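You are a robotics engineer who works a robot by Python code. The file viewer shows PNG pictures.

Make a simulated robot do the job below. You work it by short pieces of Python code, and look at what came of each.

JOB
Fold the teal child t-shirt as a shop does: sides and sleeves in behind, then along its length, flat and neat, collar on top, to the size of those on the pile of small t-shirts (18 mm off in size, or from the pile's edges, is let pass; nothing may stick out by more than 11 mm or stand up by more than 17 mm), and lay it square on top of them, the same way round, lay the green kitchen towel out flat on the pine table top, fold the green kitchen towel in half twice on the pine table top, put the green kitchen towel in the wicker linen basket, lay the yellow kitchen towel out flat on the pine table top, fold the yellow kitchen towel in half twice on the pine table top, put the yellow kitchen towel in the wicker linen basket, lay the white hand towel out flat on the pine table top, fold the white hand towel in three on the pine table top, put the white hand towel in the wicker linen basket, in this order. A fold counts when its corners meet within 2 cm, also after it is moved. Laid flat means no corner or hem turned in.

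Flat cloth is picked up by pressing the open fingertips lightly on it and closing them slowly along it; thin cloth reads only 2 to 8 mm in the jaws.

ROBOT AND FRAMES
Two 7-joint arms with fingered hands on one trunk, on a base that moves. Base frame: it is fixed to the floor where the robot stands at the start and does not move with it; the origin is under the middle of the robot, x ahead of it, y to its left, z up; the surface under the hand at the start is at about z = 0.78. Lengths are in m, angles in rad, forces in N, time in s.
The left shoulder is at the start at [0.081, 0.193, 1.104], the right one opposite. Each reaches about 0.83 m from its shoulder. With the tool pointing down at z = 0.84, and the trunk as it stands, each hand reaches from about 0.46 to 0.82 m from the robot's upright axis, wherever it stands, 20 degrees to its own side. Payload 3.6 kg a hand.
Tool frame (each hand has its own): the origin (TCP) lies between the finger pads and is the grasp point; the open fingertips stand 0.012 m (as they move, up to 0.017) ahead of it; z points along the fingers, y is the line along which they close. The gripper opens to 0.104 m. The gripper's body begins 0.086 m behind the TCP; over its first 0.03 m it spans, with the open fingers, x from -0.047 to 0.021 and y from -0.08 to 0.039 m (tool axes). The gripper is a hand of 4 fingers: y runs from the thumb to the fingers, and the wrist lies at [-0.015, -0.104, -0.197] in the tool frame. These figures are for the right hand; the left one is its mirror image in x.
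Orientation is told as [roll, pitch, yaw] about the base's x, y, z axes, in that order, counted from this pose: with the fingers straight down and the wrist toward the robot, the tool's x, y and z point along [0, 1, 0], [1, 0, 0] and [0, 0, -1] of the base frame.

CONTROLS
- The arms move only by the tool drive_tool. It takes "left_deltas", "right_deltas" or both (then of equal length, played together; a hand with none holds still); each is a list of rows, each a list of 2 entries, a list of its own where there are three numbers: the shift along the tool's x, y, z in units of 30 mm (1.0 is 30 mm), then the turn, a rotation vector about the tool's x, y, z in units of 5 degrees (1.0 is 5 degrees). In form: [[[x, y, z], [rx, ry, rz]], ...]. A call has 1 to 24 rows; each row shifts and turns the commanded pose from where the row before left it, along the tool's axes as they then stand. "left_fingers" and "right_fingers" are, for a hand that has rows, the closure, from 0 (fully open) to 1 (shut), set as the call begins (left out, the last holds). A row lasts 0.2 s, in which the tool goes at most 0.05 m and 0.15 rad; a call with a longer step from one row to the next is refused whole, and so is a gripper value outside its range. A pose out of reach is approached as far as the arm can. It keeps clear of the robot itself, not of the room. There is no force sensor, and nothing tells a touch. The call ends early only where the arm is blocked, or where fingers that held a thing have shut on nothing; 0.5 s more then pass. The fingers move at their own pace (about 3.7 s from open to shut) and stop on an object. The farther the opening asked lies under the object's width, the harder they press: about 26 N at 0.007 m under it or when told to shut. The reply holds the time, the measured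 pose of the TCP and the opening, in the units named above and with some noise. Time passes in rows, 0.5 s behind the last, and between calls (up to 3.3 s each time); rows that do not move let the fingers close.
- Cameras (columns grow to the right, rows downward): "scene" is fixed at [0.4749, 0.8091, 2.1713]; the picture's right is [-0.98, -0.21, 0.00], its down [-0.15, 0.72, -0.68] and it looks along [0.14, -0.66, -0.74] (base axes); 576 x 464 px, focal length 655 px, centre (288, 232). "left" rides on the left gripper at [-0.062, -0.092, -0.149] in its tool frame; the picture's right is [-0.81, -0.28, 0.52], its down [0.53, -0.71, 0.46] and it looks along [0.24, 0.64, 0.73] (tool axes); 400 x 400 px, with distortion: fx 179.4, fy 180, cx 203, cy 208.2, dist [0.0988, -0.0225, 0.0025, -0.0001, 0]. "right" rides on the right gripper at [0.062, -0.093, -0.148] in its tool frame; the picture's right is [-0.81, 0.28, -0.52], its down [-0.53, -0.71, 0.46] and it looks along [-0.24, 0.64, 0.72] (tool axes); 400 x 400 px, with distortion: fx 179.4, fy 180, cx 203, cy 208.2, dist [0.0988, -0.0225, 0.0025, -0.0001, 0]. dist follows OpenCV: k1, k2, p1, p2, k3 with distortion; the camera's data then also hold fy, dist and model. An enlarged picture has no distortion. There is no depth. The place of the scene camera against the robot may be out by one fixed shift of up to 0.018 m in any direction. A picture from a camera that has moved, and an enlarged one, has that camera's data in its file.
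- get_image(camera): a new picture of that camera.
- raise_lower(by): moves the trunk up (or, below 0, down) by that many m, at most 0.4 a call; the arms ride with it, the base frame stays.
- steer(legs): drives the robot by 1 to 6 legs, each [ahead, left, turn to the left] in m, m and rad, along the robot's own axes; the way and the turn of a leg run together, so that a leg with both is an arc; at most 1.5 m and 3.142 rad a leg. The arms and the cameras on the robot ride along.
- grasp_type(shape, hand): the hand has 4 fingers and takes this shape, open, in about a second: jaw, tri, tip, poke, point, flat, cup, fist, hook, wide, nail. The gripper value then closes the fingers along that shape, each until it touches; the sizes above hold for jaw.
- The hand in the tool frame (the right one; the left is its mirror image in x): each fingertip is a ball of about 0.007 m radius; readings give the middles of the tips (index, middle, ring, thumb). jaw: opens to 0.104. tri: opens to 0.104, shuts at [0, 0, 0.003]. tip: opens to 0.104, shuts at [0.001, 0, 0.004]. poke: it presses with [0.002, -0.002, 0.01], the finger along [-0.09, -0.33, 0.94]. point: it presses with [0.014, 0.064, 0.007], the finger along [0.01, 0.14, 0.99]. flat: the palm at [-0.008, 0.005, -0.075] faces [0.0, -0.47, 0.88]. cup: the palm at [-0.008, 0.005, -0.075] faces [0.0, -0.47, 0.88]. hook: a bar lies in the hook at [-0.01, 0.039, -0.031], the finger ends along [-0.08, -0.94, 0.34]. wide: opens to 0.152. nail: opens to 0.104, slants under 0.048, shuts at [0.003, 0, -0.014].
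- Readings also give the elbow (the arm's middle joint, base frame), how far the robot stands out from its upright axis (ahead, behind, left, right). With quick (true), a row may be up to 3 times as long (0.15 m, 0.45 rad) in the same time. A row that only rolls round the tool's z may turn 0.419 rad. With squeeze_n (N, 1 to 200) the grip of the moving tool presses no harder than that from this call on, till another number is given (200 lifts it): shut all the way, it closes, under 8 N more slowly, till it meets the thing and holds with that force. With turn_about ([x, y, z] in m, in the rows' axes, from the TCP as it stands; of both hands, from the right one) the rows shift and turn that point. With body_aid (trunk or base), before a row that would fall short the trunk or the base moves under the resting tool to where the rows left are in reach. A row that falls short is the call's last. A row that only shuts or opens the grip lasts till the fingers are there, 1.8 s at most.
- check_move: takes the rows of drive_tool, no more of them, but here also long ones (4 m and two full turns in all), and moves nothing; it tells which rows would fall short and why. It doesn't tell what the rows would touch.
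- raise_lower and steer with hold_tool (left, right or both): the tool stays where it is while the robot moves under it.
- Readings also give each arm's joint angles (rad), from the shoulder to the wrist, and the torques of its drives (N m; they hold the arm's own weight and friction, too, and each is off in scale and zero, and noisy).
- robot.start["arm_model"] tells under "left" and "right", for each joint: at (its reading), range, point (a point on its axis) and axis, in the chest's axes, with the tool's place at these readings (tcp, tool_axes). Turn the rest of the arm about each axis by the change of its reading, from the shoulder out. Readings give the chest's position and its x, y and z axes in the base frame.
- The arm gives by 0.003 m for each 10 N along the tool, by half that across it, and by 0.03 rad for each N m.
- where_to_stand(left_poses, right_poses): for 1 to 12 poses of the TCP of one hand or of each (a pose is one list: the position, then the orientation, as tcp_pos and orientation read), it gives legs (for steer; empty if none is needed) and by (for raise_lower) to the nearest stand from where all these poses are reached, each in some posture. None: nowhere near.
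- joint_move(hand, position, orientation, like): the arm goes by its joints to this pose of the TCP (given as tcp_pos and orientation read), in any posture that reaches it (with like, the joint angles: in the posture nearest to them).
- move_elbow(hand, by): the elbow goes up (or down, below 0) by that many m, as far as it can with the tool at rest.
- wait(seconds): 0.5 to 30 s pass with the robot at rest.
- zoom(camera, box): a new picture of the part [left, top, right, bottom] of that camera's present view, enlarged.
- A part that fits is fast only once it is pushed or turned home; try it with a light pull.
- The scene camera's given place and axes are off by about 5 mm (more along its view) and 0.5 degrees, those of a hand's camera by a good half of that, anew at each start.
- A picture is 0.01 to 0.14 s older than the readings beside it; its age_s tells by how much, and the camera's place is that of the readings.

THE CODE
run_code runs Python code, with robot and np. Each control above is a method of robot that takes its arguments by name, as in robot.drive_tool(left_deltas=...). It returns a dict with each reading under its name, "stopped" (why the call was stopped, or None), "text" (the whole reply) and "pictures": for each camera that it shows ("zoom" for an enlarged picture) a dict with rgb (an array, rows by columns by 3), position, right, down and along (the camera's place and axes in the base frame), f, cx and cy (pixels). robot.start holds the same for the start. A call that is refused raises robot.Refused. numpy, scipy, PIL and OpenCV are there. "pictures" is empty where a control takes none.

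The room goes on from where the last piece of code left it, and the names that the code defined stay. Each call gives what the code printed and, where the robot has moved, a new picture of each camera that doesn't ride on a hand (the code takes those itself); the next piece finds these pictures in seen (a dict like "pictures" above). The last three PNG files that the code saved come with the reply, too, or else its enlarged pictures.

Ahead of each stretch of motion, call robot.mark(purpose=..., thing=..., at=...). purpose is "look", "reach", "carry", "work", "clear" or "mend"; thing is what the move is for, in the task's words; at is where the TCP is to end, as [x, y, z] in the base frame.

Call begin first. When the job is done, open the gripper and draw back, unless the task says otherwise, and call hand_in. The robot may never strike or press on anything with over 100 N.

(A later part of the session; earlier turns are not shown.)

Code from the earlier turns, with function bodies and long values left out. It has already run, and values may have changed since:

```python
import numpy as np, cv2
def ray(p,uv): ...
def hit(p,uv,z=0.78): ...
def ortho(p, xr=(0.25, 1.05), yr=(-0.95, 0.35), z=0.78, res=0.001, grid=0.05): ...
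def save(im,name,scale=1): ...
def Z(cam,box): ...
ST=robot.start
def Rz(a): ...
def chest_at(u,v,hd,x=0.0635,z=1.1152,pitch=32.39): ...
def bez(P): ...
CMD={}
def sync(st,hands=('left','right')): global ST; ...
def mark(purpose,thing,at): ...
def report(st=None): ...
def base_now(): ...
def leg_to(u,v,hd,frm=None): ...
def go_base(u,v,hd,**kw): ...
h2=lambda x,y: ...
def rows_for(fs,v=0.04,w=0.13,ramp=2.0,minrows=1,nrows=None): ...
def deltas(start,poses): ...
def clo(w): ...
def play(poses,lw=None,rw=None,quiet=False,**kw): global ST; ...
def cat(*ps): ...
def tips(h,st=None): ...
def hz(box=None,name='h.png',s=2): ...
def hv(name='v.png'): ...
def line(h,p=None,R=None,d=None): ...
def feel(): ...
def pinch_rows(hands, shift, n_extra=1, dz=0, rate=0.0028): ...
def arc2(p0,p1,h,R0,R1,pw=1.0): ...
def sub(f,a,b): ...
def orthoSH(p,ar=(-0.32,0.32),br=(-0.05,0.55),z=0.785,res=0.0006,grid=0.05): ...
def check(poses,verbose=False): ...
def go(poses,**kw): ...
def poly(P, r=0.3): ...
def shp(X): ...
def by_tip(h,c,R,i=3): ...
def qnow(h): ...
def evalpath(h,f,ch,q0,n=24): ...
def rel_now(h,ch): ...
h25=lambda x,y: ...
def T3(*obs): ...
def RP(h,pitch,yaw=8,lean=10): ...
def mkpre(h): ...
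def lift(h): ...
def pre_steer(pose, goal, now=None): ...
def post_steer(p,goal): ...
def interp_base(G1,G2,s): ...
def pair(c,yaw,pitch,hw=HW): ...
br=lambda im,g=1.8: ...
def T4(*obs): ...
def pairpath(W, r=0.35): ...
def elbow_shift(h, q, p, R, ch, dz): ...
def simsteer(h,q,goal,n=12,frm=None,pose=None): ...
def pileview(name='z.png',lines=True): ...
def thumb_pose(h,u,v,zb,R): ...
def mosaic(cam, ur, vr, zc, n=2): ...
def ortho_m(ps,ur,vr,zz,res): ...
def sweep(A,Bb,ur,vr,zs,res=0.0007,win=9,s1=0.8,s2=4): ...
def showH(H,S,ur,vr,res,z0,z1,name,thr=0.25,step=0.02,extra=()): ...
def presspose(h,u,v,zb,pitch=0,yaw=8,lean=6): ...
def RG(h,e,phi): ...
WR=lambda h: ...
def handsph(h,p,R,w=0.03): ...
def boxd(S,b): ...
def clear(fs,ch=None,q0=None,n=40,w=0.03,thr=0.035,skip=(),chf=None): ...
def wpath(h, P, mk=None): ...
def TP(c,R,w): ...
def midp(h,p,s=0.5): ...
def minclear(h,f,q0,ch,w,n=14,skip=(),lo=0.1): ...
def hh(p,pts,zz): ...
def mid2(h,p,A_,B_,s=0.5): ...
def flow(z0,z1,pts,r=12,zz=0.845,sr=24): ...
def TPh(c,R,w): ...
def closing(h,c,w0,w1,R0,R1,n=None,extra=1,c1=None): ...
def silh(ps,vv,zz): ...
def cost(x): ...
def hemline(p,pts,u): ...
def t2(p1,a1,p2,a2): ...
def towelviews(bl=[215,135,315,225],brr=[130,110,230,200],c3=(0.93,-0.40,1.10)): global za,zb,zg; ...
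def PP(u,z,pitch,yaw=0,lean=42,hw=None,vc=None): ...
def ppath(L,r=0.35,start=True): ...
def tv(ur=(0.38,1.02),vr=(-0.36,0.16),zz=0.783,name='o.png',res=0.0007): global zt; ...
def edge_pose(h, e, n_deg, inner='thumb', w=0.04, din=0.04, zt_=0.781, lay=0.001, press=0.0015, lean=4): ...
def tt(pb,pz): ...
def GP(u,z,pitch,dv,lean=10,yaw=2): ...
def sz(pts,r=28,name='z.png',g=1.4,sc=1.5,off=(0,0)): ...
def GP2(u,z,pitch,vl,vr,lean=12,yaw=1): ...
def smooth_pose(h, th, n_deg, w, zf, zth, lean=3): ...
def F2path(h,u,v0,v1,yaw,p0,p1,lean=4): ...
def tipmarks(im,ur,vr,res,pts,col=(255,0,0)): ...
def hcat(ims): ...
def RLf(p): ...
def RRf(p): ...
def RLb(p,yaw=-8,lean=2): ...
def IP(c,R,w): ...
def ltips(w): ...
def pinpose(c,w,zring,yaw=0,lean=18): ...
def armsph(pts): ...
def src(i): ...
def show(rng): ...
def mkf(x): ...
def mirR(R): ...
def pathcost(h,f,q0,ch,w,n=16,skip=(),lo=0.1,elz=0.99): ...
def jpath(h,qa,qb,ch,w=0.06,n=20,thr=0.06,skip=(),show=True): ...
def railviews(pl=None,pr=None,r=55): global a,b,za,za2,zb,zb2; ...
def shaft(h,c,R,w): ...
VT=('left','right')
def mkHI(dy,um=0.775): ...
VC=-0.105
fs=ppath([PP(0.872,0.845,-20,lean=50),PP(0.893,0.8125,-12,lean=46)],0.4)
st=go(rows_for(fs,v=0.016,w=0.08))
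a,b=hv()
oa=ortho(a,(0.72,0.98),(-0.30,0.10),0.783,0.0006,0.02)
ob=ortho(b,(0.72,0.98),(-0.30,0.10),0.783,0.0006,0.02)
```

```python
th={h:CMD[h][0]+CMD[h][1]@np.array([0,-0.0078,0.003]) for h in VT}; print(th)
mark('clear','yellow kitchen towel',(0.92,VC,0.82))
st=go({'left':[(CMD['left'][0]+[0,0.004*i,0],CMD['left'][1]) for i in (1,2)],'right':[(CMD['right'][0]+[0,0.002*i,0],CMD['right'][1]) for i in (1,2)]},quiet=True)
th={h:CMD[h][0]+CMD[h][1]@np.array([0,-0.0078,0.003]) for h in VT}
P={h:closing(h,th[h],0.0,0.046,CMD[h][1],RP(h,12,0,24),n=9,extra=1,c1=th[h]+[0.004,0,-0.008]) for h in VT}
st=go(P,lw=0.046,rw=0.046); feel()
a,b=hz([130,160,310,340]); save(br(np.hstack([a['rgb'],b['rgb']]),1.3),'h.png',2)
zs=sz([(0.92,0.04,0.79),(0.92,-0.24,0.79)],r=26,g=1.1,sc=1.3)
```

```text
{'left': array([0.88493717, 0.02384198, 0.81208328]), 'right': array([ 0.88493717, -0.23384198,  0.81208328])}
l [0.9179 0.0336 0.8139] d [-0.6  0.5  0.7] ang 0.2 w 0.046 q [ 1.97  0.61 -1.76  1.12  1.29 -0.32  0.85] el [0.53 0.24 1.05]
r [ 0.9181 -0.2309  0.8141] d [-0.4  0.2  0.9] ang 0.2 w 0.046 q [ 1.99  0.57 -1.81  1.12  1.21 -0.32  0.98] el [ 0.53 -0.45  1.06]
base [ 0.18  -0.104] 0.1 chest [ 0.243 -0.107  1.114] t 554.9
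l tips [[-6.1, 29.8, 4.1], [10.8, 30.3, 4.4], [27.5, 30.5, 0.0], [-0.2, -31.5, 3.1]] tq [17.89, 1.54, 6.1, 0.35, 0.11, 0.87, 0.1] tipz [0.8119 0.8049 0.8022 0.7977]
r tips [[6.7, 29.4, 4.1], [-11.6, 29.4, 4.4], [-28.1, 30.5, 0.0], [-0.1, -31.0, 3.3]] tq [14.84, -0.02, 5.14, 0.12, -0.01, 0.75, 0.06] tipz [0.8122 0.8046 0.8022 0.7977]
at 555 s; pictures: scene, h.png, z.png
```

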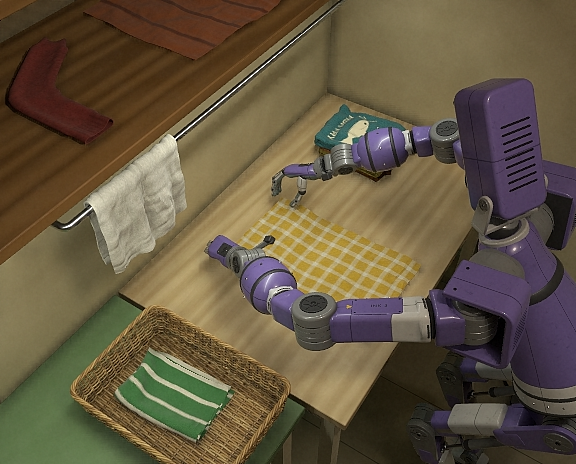

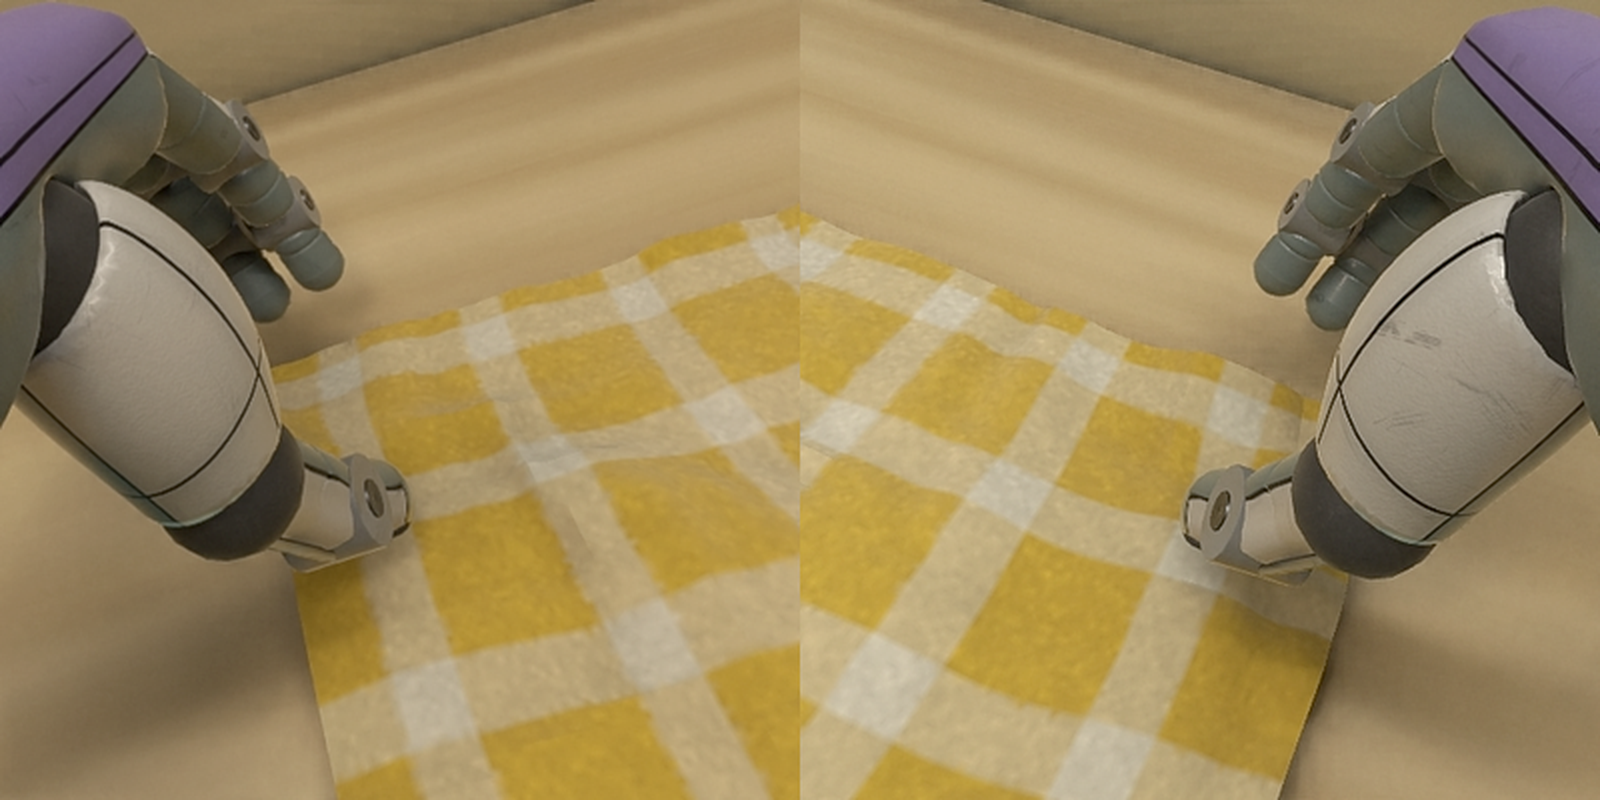

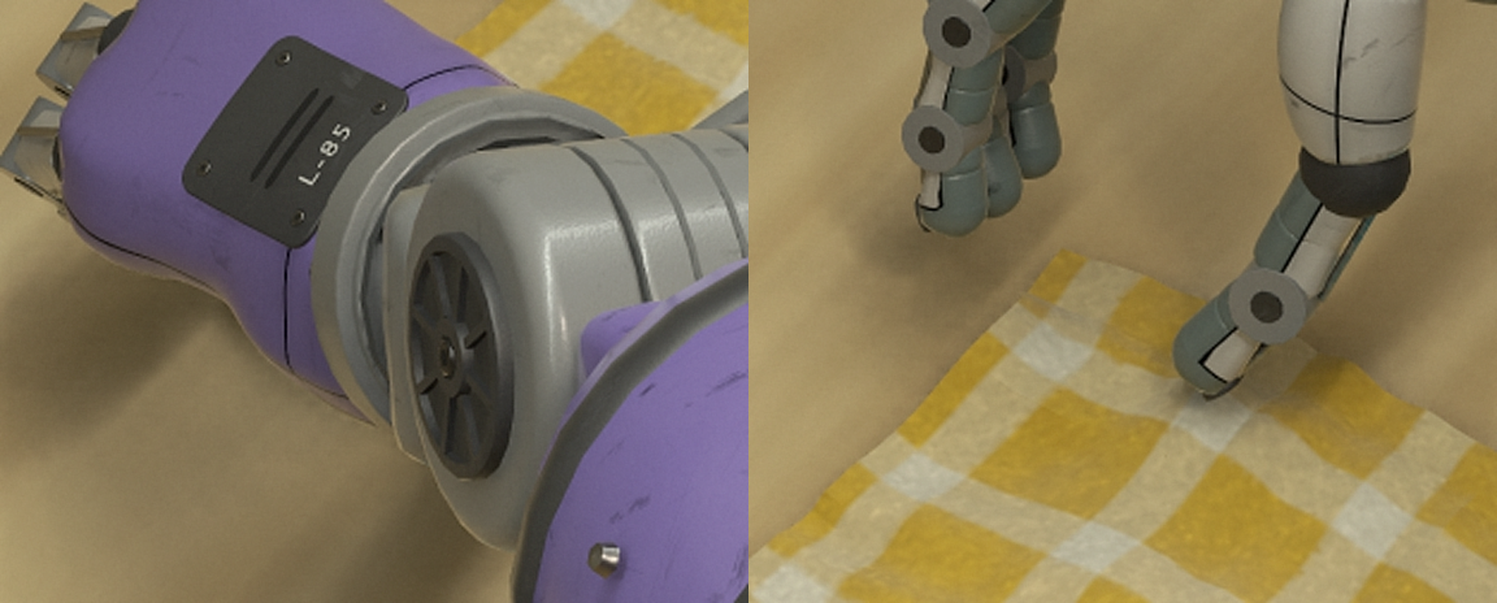

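```python
mark('clear','yellow kitchen towel',(0.50,-0.10,0.87))
Wd=0.05
UP={h:(np.array([0.72,-0.10+s_*0.122,0.87]),RP(h,0,0,8)) for h,s_ in(('left',1),('right',-1))}
fs={h:poly([CMD[h],(CMD[h][0]+[-0.005,0,0.05],bez([CMD[h],UP[h]])(0.3)[1]),UP[h]],0.45) for h in VT}
q=clear(fs,w=0.046,thr=0.04,skip=('table',))
st=go(rows_for(fs,v=0.035),quiet=True)
mark('reach','yellow kitchen towel',(0.475,-0.10,0.79))
st=go_base(-0.05,-0.10,0); print(st.get('stopped'))
a,b=hv(); zt=tv(ur=(0.38,0.98),vr=(-0.34,0.14))
oa=ortho(a,(0.40,0.66),(-0.30,0.10),0.783,0.0006,0.02); ob=ortho(b,(0.40,0.66),(-0.30,0.10),0.783,0.0006,0.02); save(br(np.vstack([oa,ob]),1.3),'h.png',1.3)
```

```text
left err 0.0 margin 0.45 (1.0, 4) q [ 2.25  0.9  -1.84  2.06  0.92 -1.06  1.43] el [0.48 0.31 1.12] | 
right err 0.0 margin 0.45 (1.0, 4) q [ 2.28  0.85 -1.88  2.06  0.92 -1.06  1.48] el [ 0.49 -0.52  1.13] | 
  arms apart 0.106@1.00 #12 #12
l [0.49   0.0257 0.8707] d [0. 0. 0.] ang 0.0 w 0.046 q [ 2.31  0.89 -1.89  2.08  0.94 -1.05  1.45] el [0.25 0.31 1.12]
r [ 0.4894 -0.2188  0.8707] d [0. 0. 0.] ang 0.0 w 0.046 q [ 2.31  0.85 -1.89  2.07  0.94 -1.06  1.48] el [ 0.25 -0.51  1.12]
base [-0.051 -0.1  ] -0.2 chest [ 0.015 -0.103  1.107] t 559.1
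None
at 559 s; pictures: scene, v.png, o.png, h.png
```

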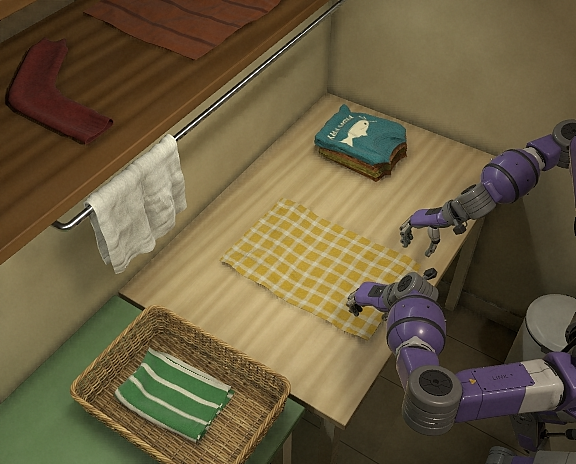

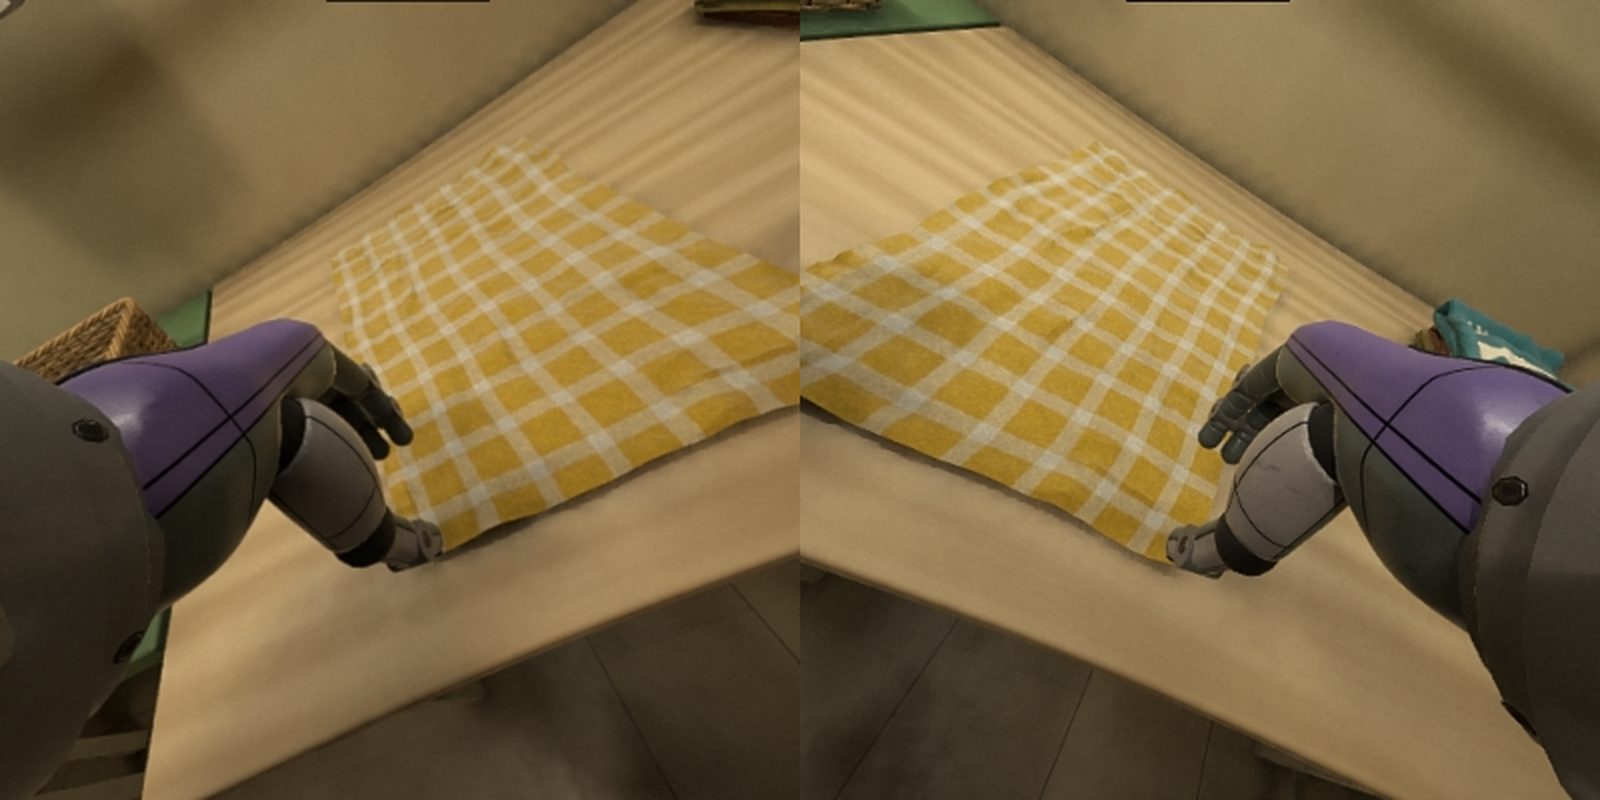

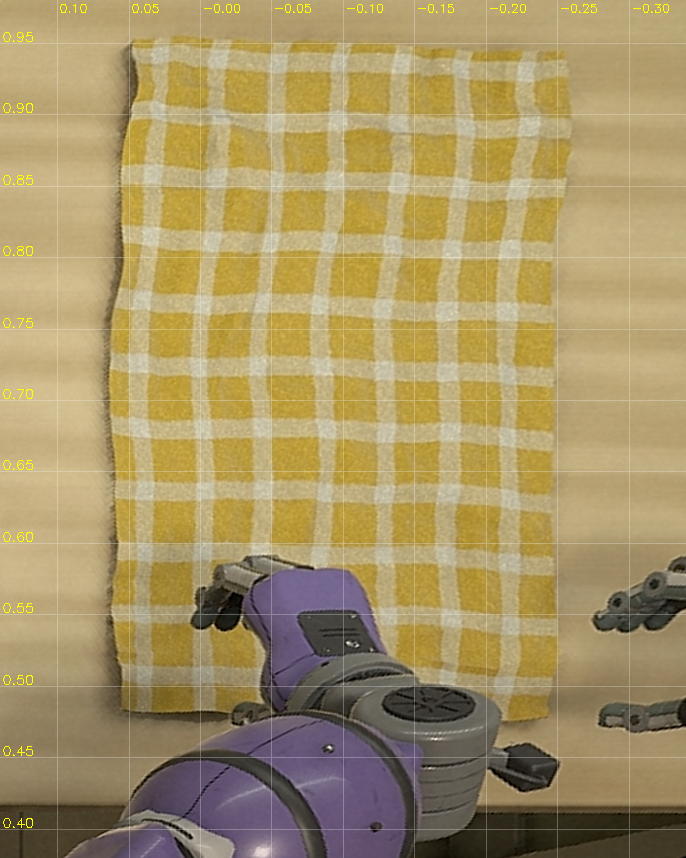

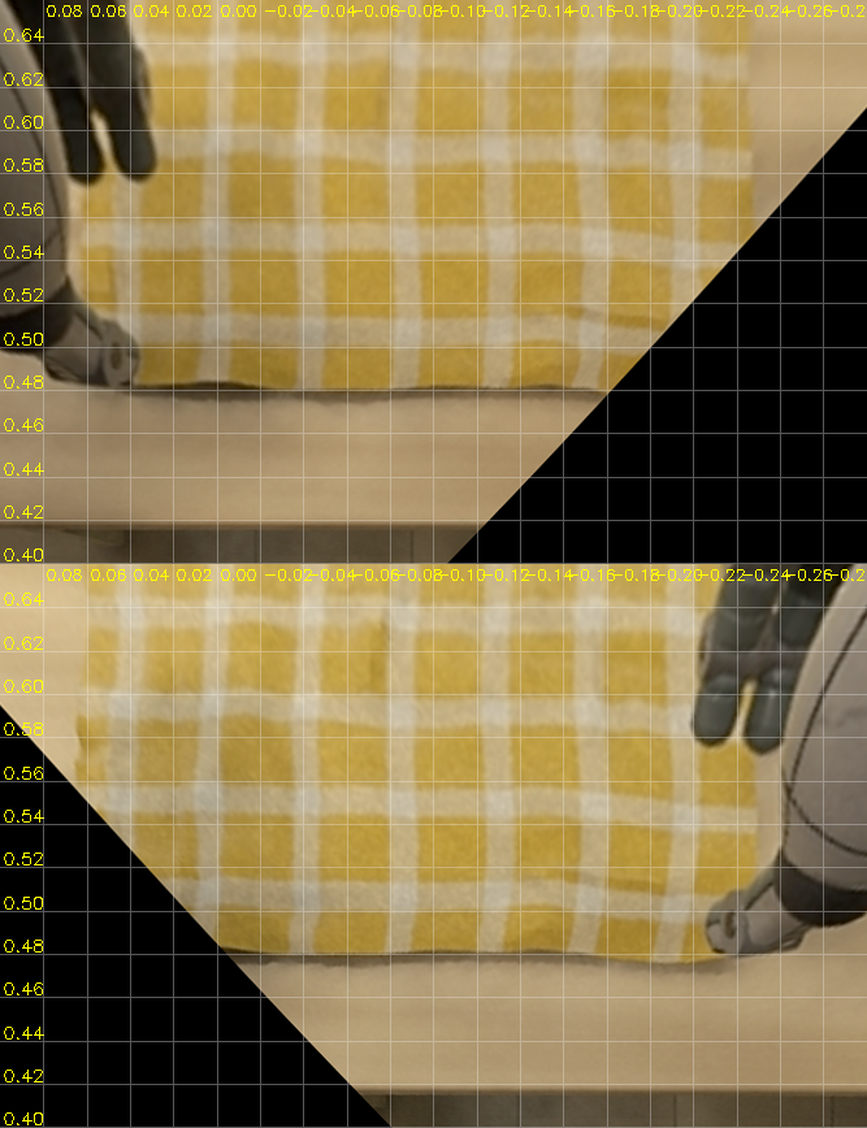

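```python
w=0.046
def fingerpose(h,u,v,zb,w,pitch=0,yaw=0,lean=6):
    # pose that puts the index/middle fingertips' underside at height zb, the index-thumb line at v, the fingertips at u
    s=1 if h=='right' else -1; R=Rz(yaw)@RP(h,pitch,0,lean); t=w/2+0.0072
    tp=np.array([[s*0.0063,t,0.004],[-s*0.0112,t,0.0043]])@R.T; c=(np.array([0,t,0.004])@R.T)
    return np.array([u-c[0],v-c[1],zb+0.007-tp[:,2].mean()]),R
vg={'left':0.056-0.029,'right':-0.244+0.029}; uh={'left':0.483,'right':0.477}
PR={h:fingerpose(h,uh[h]+0.05,vg[h],0.7815,w,-3,0,4) for h in VT}
DR={h:fingerpose(h,0.427,vg[h],0.7815,w,-3,0,4) for h in VT}
print(PR['left'][0],DR['left'][0])
q=clear({h:bez([CMD[h],PR[h]]) for h in VT},w=w,skip=('table',))
q=clear({h:bez([PR[h],DR[h]]) for h in VT},q0=q,w=w,skip=('table',))
Wc=0.078
def thumbpath(h,v):
    return poly([(np.array([0.366,v,0.792]),RP(h,-3,0,4)),(np.array([0.358,v,0.792]),RP(h,14,0,4)),(np.array([0.362,v,0.748]),RP(h,52,0,3)),(np.array([0.386,v,0.745]),RP(h,65,0,2))],0.45)
ft={h:(lambda s,h=h:TPh(*thumbpath(h,vg[h])(s),min(Wc,w+s*0.06))) for h in VT}
q=clear(ft,q0=q,w=Wc,thr=0.03)
print(ft['left'](1)[0])
```

```text
[0.50305022 0.02727903 0.79438543] [0.39705022 0.02727903 0.79438543]
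left err 0.0 margin 0.44 (0.0, 4) q [ 2.18  0.79 -1.95  1.92  0.85 -1.    1.46] el [0.27 0.29 1.09] | 
right err 0.0 margin 0.44 (0.0, 4) q [ 2.18  0.74 -1.95  1.94  0.84 -1.03  1.51] el [ 0.28 -0.49  1.1 ] | 
  arms apart 0.084@1.00 #12 #12
left err 0.0 margin 0.18 (1.0, 4) q [ 2.16  0.93 -1.99  2.33  0.66 -1.2   1.68] el [0.24 0.32 1.09] | 
right err 0.0 margin 0.2 (1.0, 4) q [ 2.16  0.86 -1.99  2.32  0.67 -1.23  1.73] el [ 0.26 -0.51  1.09] | 
  arms apart 0.084@1.00 #12 #12
left err 0.0 margin 0.03 (0.35, 4) q [ 1.59  0.71 -2.28  2.08 -1.11 -1.91  2.09] el [0.24 0.28 0.95] | table -0.002@0.00#1
right err 0.0 margin 0.03 (1.0, 6) q [ 1.63  0.62 -2.34  2.07 -1.04 -1.98  2.09] el [ 0.25 -0.46  0.95] | table -0.002@0.00#1
  arms apart 0.073@1.00 #12 #12
[0.40306127 0.0271047  0.78868229]
at 559 s; pictures: none, as the robot has not moved
```

```python
def thumbpath(h,v,pe=60):
    return poly([(np.array([0.366,v,0.792]),RP(h,-3,0,4)),(np.array([0.357,v,0.792]),RP(h,14,0,4)),(np.array([0.360,v,0.750]),RP(h,48,0,3)),(np.array([0.381,v,0.747]),RP(h,pe,0,2))],0.45)
ft={h:(lambda s,h=h:TPh(*thumbpath(h,vg[h])(s),min(Wc,w+s*0.06))) for h in VT}
for ub in (-0.11,-0.14):
    ch=chest_at(ub,-0.10,0); d=np.array([ub+0.051,0,0])
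    q=clear({h:poly([(CMD[h][0]+d,CMD[h][1]),PR[h],DR[h]],0.01) for h in VT},ch=ch,w=w,skip=('table',))
    q=clear(ft,ch=ch,q0=q,w=Wc,thr=0.03)
    F={h:poly([ft[h](1),(np.array([0.47,vg[h],0.865]),RP(h,15,0,5)),(np.array([0.605,vg[h],0.99]),RP(h,0,0,8))],0.4) for h in VT}
    q=clear(F,ch=ch,q0=q,w=0,thr=0.03)
print(ft['left'](1)[0])
```

```text
left err 0.0 margin 0.42 (1.0, 4) q [ 2.15  0.84 -1.97  2.09  0.75 -1.07  1.58] el [0.2  0.31 1.1 ] | 
right err 0.0 margin 0.43 (1.0, 4) q [ 2.16  0.8  -1.97  2.09  0.75 -1.09  1.6 ] el [ 0.21 -0.5   1.1 ] | 
  arms apart 0.084@1.00 #12 #12
left err 0.0 margin 0.23 (0.38, 4) q [ 1.63  0.72 -2.16  2.   -0.93 -1.69  2.14] el [0.18 0.28 0.97] | table -0.002@0.00#1
right err 0.0 margin 0.24 (0.38, 4) q [ 1.65  0.67 -2.19  1.99 -0.9  -1.73  2.14] el [ 0.19 -0.47  0.97] | table -0.002@0.00#1
  arms apart 0.073@1.00 #12 #12
left err 0.0 margin 0.31 (0.3, 4) q [ 2.4   0.49 -1.79  1.14  1.5  -1.    0.77] el [0.25 0.22 1.17] | table 0.007@0.05#3
right err 0.0 margin 0.28 (0.0, 6) q [ 2.4   0.47 -1.79  1.14  1.5  -1.    0.79] el [ 0.25 -0.41  1.17] | table 0.007@0.05#3
  arms apart 0.073@0.00 #12 #12
left err 0.0 margin 0.45 (0.0, 4) q [ 2.16  0.79 -1.97  1.97  0.8  -1.02  1.51] el [0.18 0.3  1.1 ] | 
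right err 0.0 margin 0.45 (0.0, 4) q [ 2.16  0.76 -1.97  1.97  0.8  -1.03  1.54] el [ 0.19 -0.49  1.1 ] | 
  arms apart 0.084@1.00 #12 #12
left err 0.0 margin 0.33 (0.38, 4) q [ 1.64  0.72 -2.1   1.92 -0.9  -1.6   2.17] el [0.15 0.28 0.97] | table -0.002@0.00#1
right err 0.0 margin 0.33 (0.38, 4) q [ 1.66  0.67 -2.13  1.92 -0.87 -1.64  2.17] el [ 0.16 -0.47  0.97] | table -0.002@0.00#1
  arms apart 0.073@1.00 #12 #12
left err 0.0 margin 0.41 (0.0, 6) q [ 2.36  0.38 -1.77  0.9   1.57 -0.99  0.61] el [0.23 0.18 1.16] | table 0.007@0.05#3
right err 0.0 margin 0.37 (0.0, 6) q [ 2.36  0.36 -1.77  0.89  1.56 -0.99  0.63] el [ 0.24 -0.37  1.17] | table 0.007@0.05#3
  arms apart 0.073@0.00 #12 #12
[0.40180351 0.0271047  0.78902908]
at 559 s; pictures: none, as the robot has not moved
```

```python
mark('reach','yellow kitchen towel',(0.50,-0.095,0.794))
st=go_base(-0.115,-0.096,0); print(st.get('stopped'))
fs={h:poly([CMD[h],(PR[h][0]+[0,0,0.022],PR[h][1]),PR[h]],0.5) for h in VT}
st=go(rows_for(fs,v=0.02)); feel()
mark('work','yellow kitchen towel',(0.397,-0.095,0.794))
st=go(rows_for({h:line(h,*DR[h]) for h in VT},v=0.016)); feel()
a,b=hz([130,180,310,360]); save(br(np.hstack([a['rgb'],b['rgb']]),1.3),'h.png',2)
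zt=tv(ur=(0.33,0.90),vr=(-0.34,0.14))
```

```text
l [0.4265 0.0311 0.8708] d [0. 0. 0.] ang 0.0 w 0.046 q [ 2.31  0.89 -1.89  2.08  0.94 -1.05  1.45] el [0.18 0.32 1.12]
r [ 0.4269 -0.2133  0.8709] d [0. 0. 0.] ang 0.0 w 0.046 q [ 2.31  0.85 -1.89  2.07  0.94 -1.06  1.48] el [ 0.19 -0.51  1.12]
base [-0.113 -0.101] 0.1 chest [-0.048 -0.099  1.107] t 560.4
None
l [0.5038 0.0271 0.7946] d [ 0.7 -0.2  0.2] ang 0.3 w 0.046 q [ 2.16  0.66 -1.92  1.63  0.98 -0.9   1.28] el [0.23 0.26 1.09]
r [ 0.4975 -0.215   0.7948] d [0.4 0.3 0.4] ang 0.2 w 0.046 q [ 2.17  0.65 -1.94  1.66  0.96 -0.92  1.34] el [ 0.23 -0.46  1.09]
base [-0.113 -0.101] 0.1 chest [-0.048 -0.099  1.108] t 562.5
l tips [[-6.1, 29.8, 4.1], [10.8, 30.3, 4.4], [27.5, 30.5, 0.0], [-0.2, -31.5, 3.1]] tq [15.06, 0.09, 5.8, 0.07, -0.09, 0.22, 0.12] tipz [0.7825 0.7809 0.784  0.7861]
r tips [[6.7, 29.4, 4.1], [-11.6, 29.4, 4.4], [-28.1, 30.5, 0.0], [-0.1, -31.0, 3.3]] tq [12.15, 0.17, 4.8, 0.83, -0.25, 0.26, 0.12] tipz [0.7827 0.7812 0.7844 0.786 ]
l [0.3977 0.0271 0.7945] d [ 0.6 -0.2  0.1] ang 0.4 w 0.046 q [ 2.16  0.84 -1.94  2.09  0.77 -1.09  1.56] el [0.2  0.31 1.09]
r [ 0.397  -0.2151  0.7944] d [-0.   0.2  0. ] ang 0.3 w 0.0464 q [ 2.17  0.81 -1.95  2.09  0.76 -1.11  1.59] el [ 0.2  -0.5   1.09]
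base [-0.113 -0.101] 0.1 chest [-0.048 -0.099  1.106] t 564.7
l tips [[-6.1, 29.8, 4.1], [10.8, 30.3, 4.4], [27.5, 30.5, 0.0], [-0.2, -31.5, 3.1]] tq [12.91, -0.52, 5.11, 0.7, 0.12, 0.08, 0.03] tipz [0.7824 0.7808 0.7839 0.786 ]
r tips [[6.7, 29.4, 4.1], [-11.6, 29.4, 4.4], [-28.1, 30.5, 0.0], [-0.1, -31.0, 3.3]] tq [10.79, -0.73, 4.57, 1.42, -0.16, 0.13, 0.07] tipz [0.7824 0.7808 0.784  0.7856]
at 566 s; pictures: scene, h.png, o.png
```

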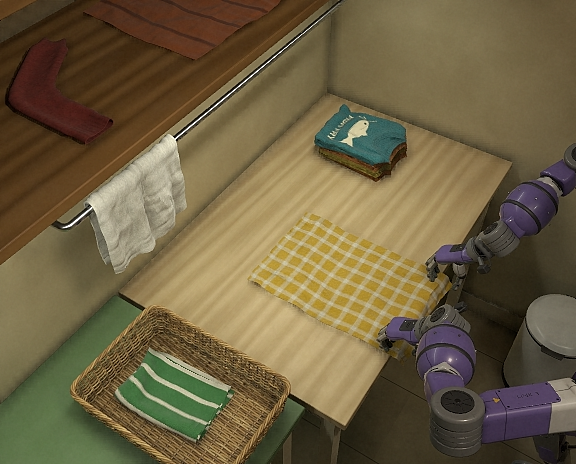

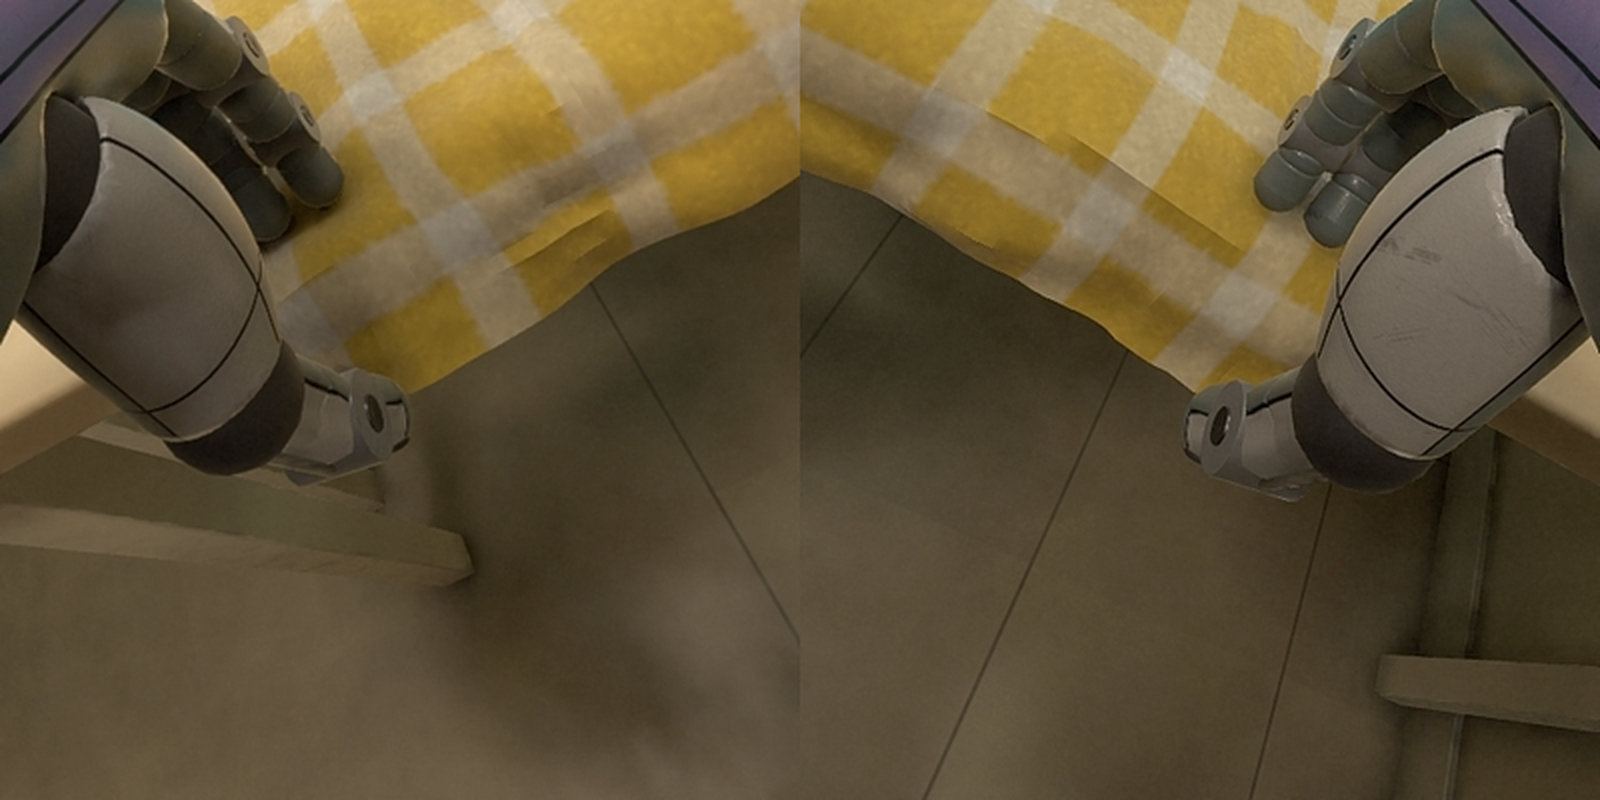

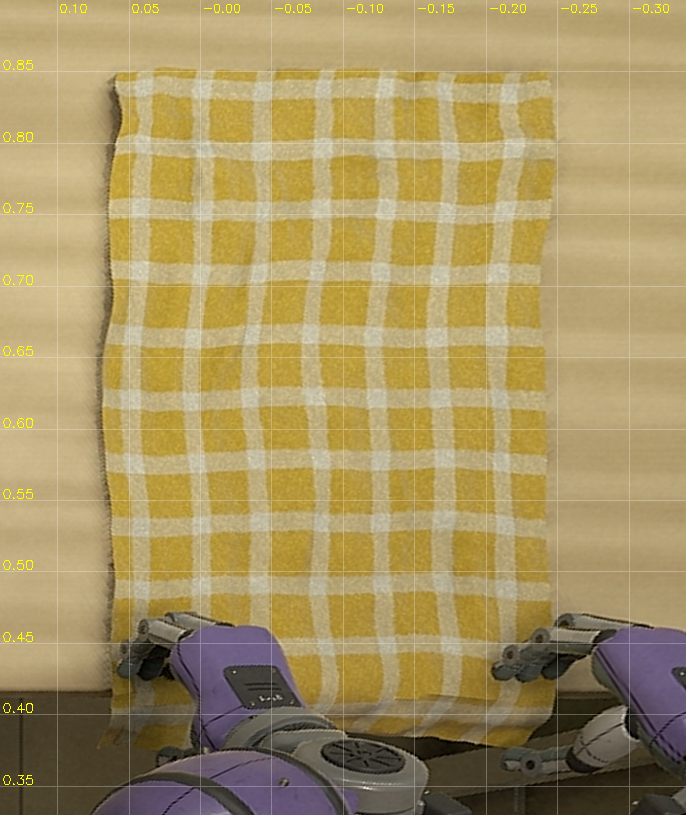

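```python
def hitv(p,uv,v):
    d=ray(p,np.array(uv,float)); o=np.array(p['position']); t=(v-o[1])/d[:,1]; return o+d*t[:,None]
print(hitv(a,np.array([[515,336]])/2,0.0).round(4),hitv(a,np.array([[655,240]])/2,-0.043).round(4))
print(hitv(b,np.array([[1178-800,376]])/2,-0.213).round(4),hitv(b,np.array([[1043-800,290]])/2,-0.171).round(4))
zs=sz([(0.39,0.04,0.77),(0.39,-0.225,0.77)],r=22,g=1.5,sc=1.3)
al=Z('left',[300,170,400,270]); ar=Z('right',[6,170,106,270]); save(br(np.hstack([al['rgb'],ar['rgb']]),1.6),'h.png',2)
```

```text
[[0.3907 0.     0.7361]] [[ 0.3908 -0.043   0.7508]]
[[ 0.3932 -0.213   0.7395]] [[ 0.4061 -0.171   0.7175]]
at 566 s; pictures: z.png, h.png
```

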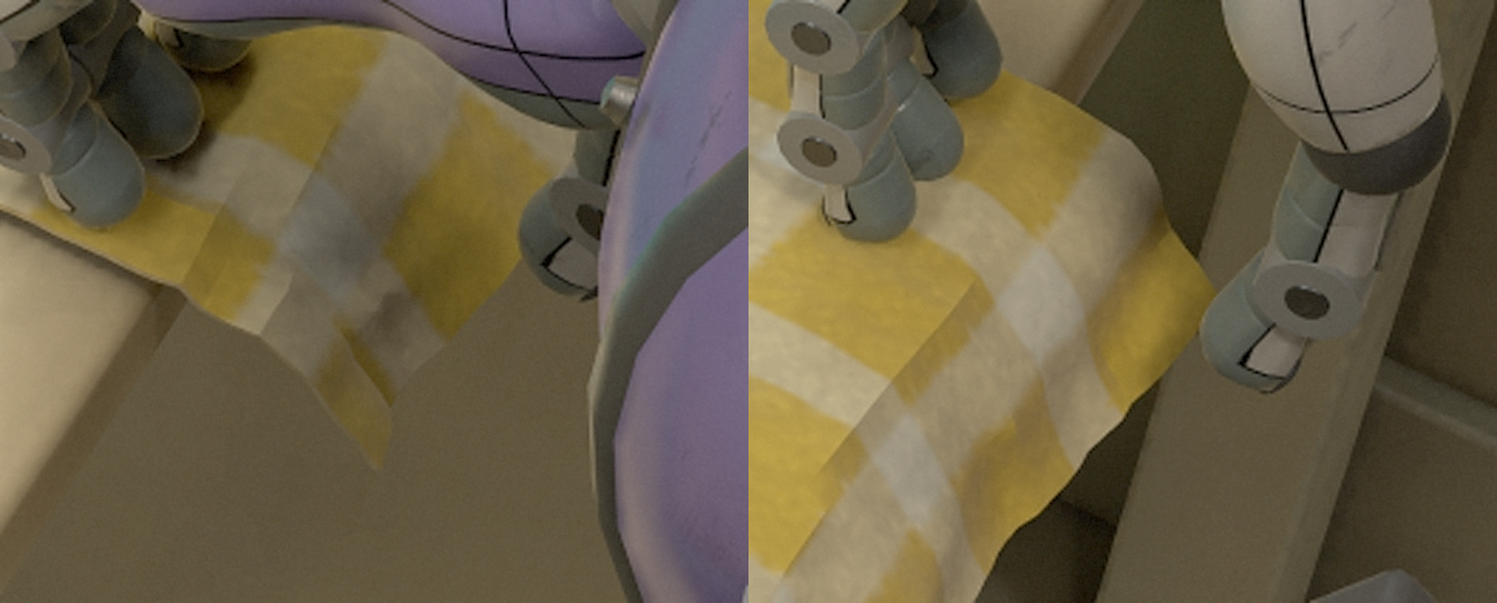

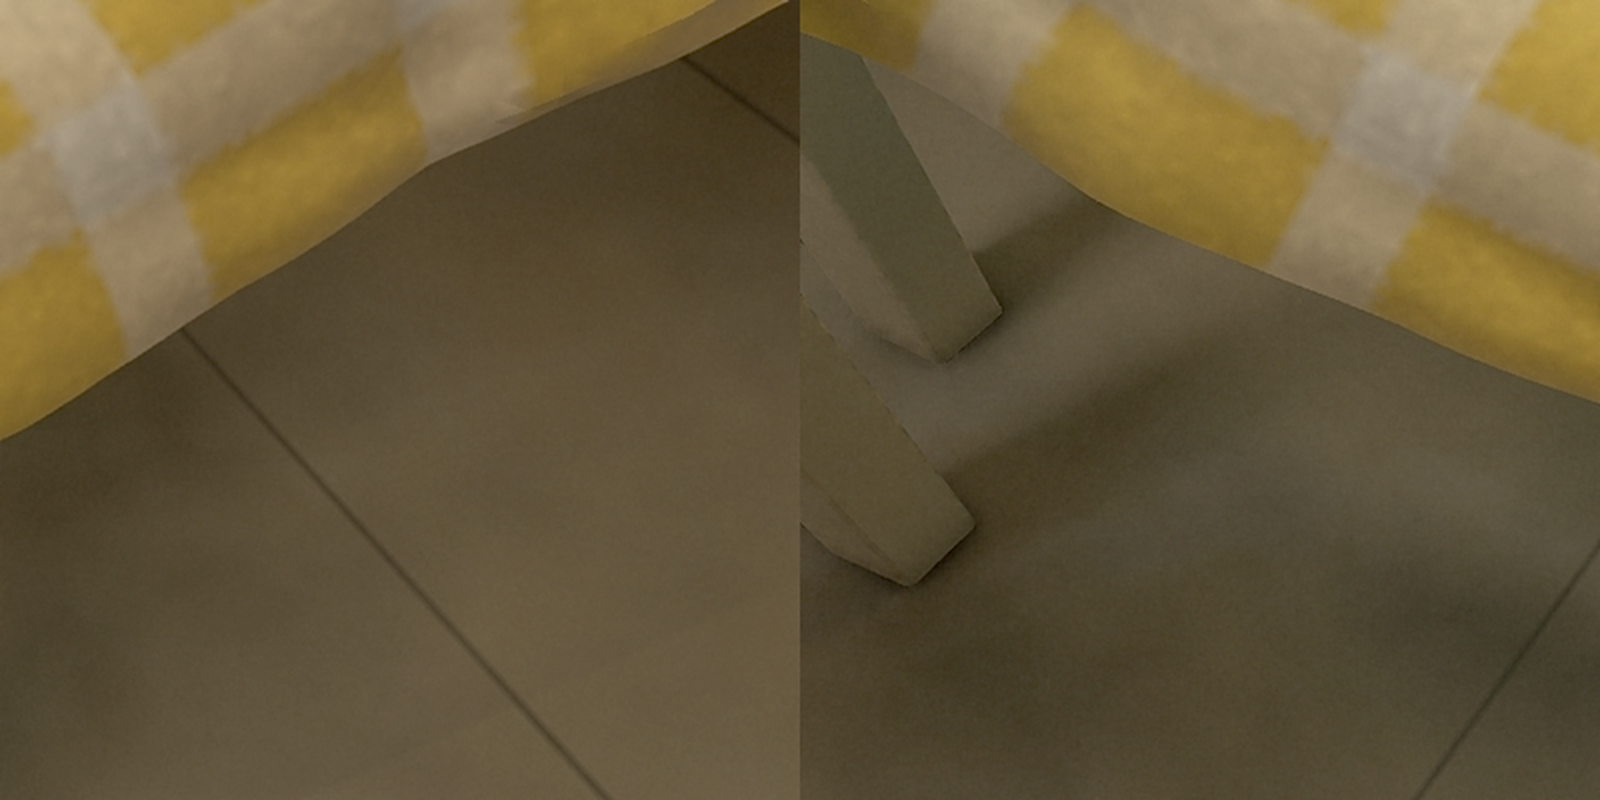

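```python
print(T4((b,(378/2,376/2)),(zs[1],((1103-749)/1.3,437/1.3))))
print(hitv(zs[0],np.array([[380,470]])/1.3,0.058).round(4),hitv(zs[0],np.array([[420,368]])/1.3,0.041).round(4), hitv(zs[1],np.array([[1215-749,290]])/1.3,-0.245).round(4))
print(hit(zs[0],np.array([[160,288],[0,470]])/1.3,0.781).round(4))
```

```text
(array([ 0.3851, -0.2076,  0.76  ]), [[-0.6, 0.6], [-1.2, -1.7]])
[[0.3801 0.058  0.76  ]] [[0.3824 0.041  0.7624]] [[ 0.3819 -0.245   0.7594]]
[[0.4167 0.0612 0.781 ]
 [0.422  0.1006 0.781 ]]
at 566 s; pictures: none, as the robot has not moved
```

```python
vg={'left':0.058-0.029,'right':-0.244+0.029}
def thumbpath(h,v,pe=62):
    c0=tips(h)[3]
    return poly([(np.array([c0[0],v,c0[2]]),CMD[h][1]),(np.array([0.357,v,0.796]),RP(h,12,0,4)),(np.array([0.352,v,0.742]),RP(h,48,0,3)),(np.array([0.398,v,0.741]),RP(h,pe,0,2))],0.45)
gt={h:thumbpath(h,vg[h]) for h in VT}
ft={h:(lambda s,h=h:TPh(*gt[h](s),min(Wc,w+s*0.08))) for h in VT}
q=clear(ft,w=Wc,thr=0.03)
for s in np.linspace(0,1,9):
    c,R=gt['left'](s); ww=min(Wc,w+s*0.08); print(c[[0,2]].round(3),(c+R[:,1]*(ww+0.015))[[0,2]].round(3))
P=rows_for(ft,v=0.02,w=0.125); print(len(P['left']))
mark('reach','yellow kitchen towel',(0.405,-0.093,0.786))
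k=1
st=go({h:P[h][:2] for h in P},quiet=True) if False else go(P,lw=Wc,rw=Wc)
for h in VT: print(tips(h).round(4))
a,b=hz([150,190,290,330]); save(br(np.hstack([a['rgb'],b['rgb']]),1.6),'h.png',2)
zs=sz([(0.39,0.04,0.77),(0.39,-0.225,0.77)],r=22,g=1.5,sc=1.3)
```

```text
left err 0.0 margin 0.22 (0.38, 4) q [ 1.64  0.71 -2.13  1.94 -0.94 -1.66  2.17] el [0.18 0.28 0.96] | table -0.001@0.00#1
right err 0.0 margin 0.22 (0.38, 4) q [ 1.67  0.67 -2.17  1.94 -0.91 -1.7   2.17] el [ 0.19 -0.47  0.96] | table -0.001@0.00#1
  arms apart 0.075@1.00 #12 #12
[0.366 0.793] [0.427 0.79 ]
[0.363 0.794] [0.434 0.797]
[0.359 0.794] [0.439 0.807]
[0.355 0.777] [0.438 0.815]
[0.354 0.769] [0.435 0.815]
[0.354 0.761] [0.43  0.815]
[0.364 0.743] [0.423 0.815]
[0.382 0.741] [0.433 0.82 ]
[0.398 0.741] [0.442 0.823]
12
l [0.4171 0.0296 0.7831] d [-0.2  0.5 -0.6] ang 0.1 w 0.0788 q [ 1.6   0.73 -2.09  1.94 -0.97 -1.63  2.15] el [0.18 0.28 0.96]
r [ 0.417  -0.215   0.7836] d [-0.4  0.1 -0.1] ang 0.3 w 0.0784 q [ 1.58  0.7  -2.06  1.93 -0.97 -1.64  2.12] el [ 0.18 -0.47  0.95]
base [-0.113 -0.101] 0.1 chest [-0.048 -0.099  1.107] t 568.4
[[0.4418 0.0241 0.8224]
 [0.4424 0.041  0.8214]
 [0.4397 0.0569 0.8231]
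 [0.3984 0.0294 0.7398]]
[[ 0.442  -0.2086  0.8224]
 [ 0.4424 -0.2263  0.8222]
 [ 0.4397 -0.2424  0.8248]
 [ 0.3971 -0.2143  0.7401]]
at 568 s; pictures: scene, h.png, z.png
```

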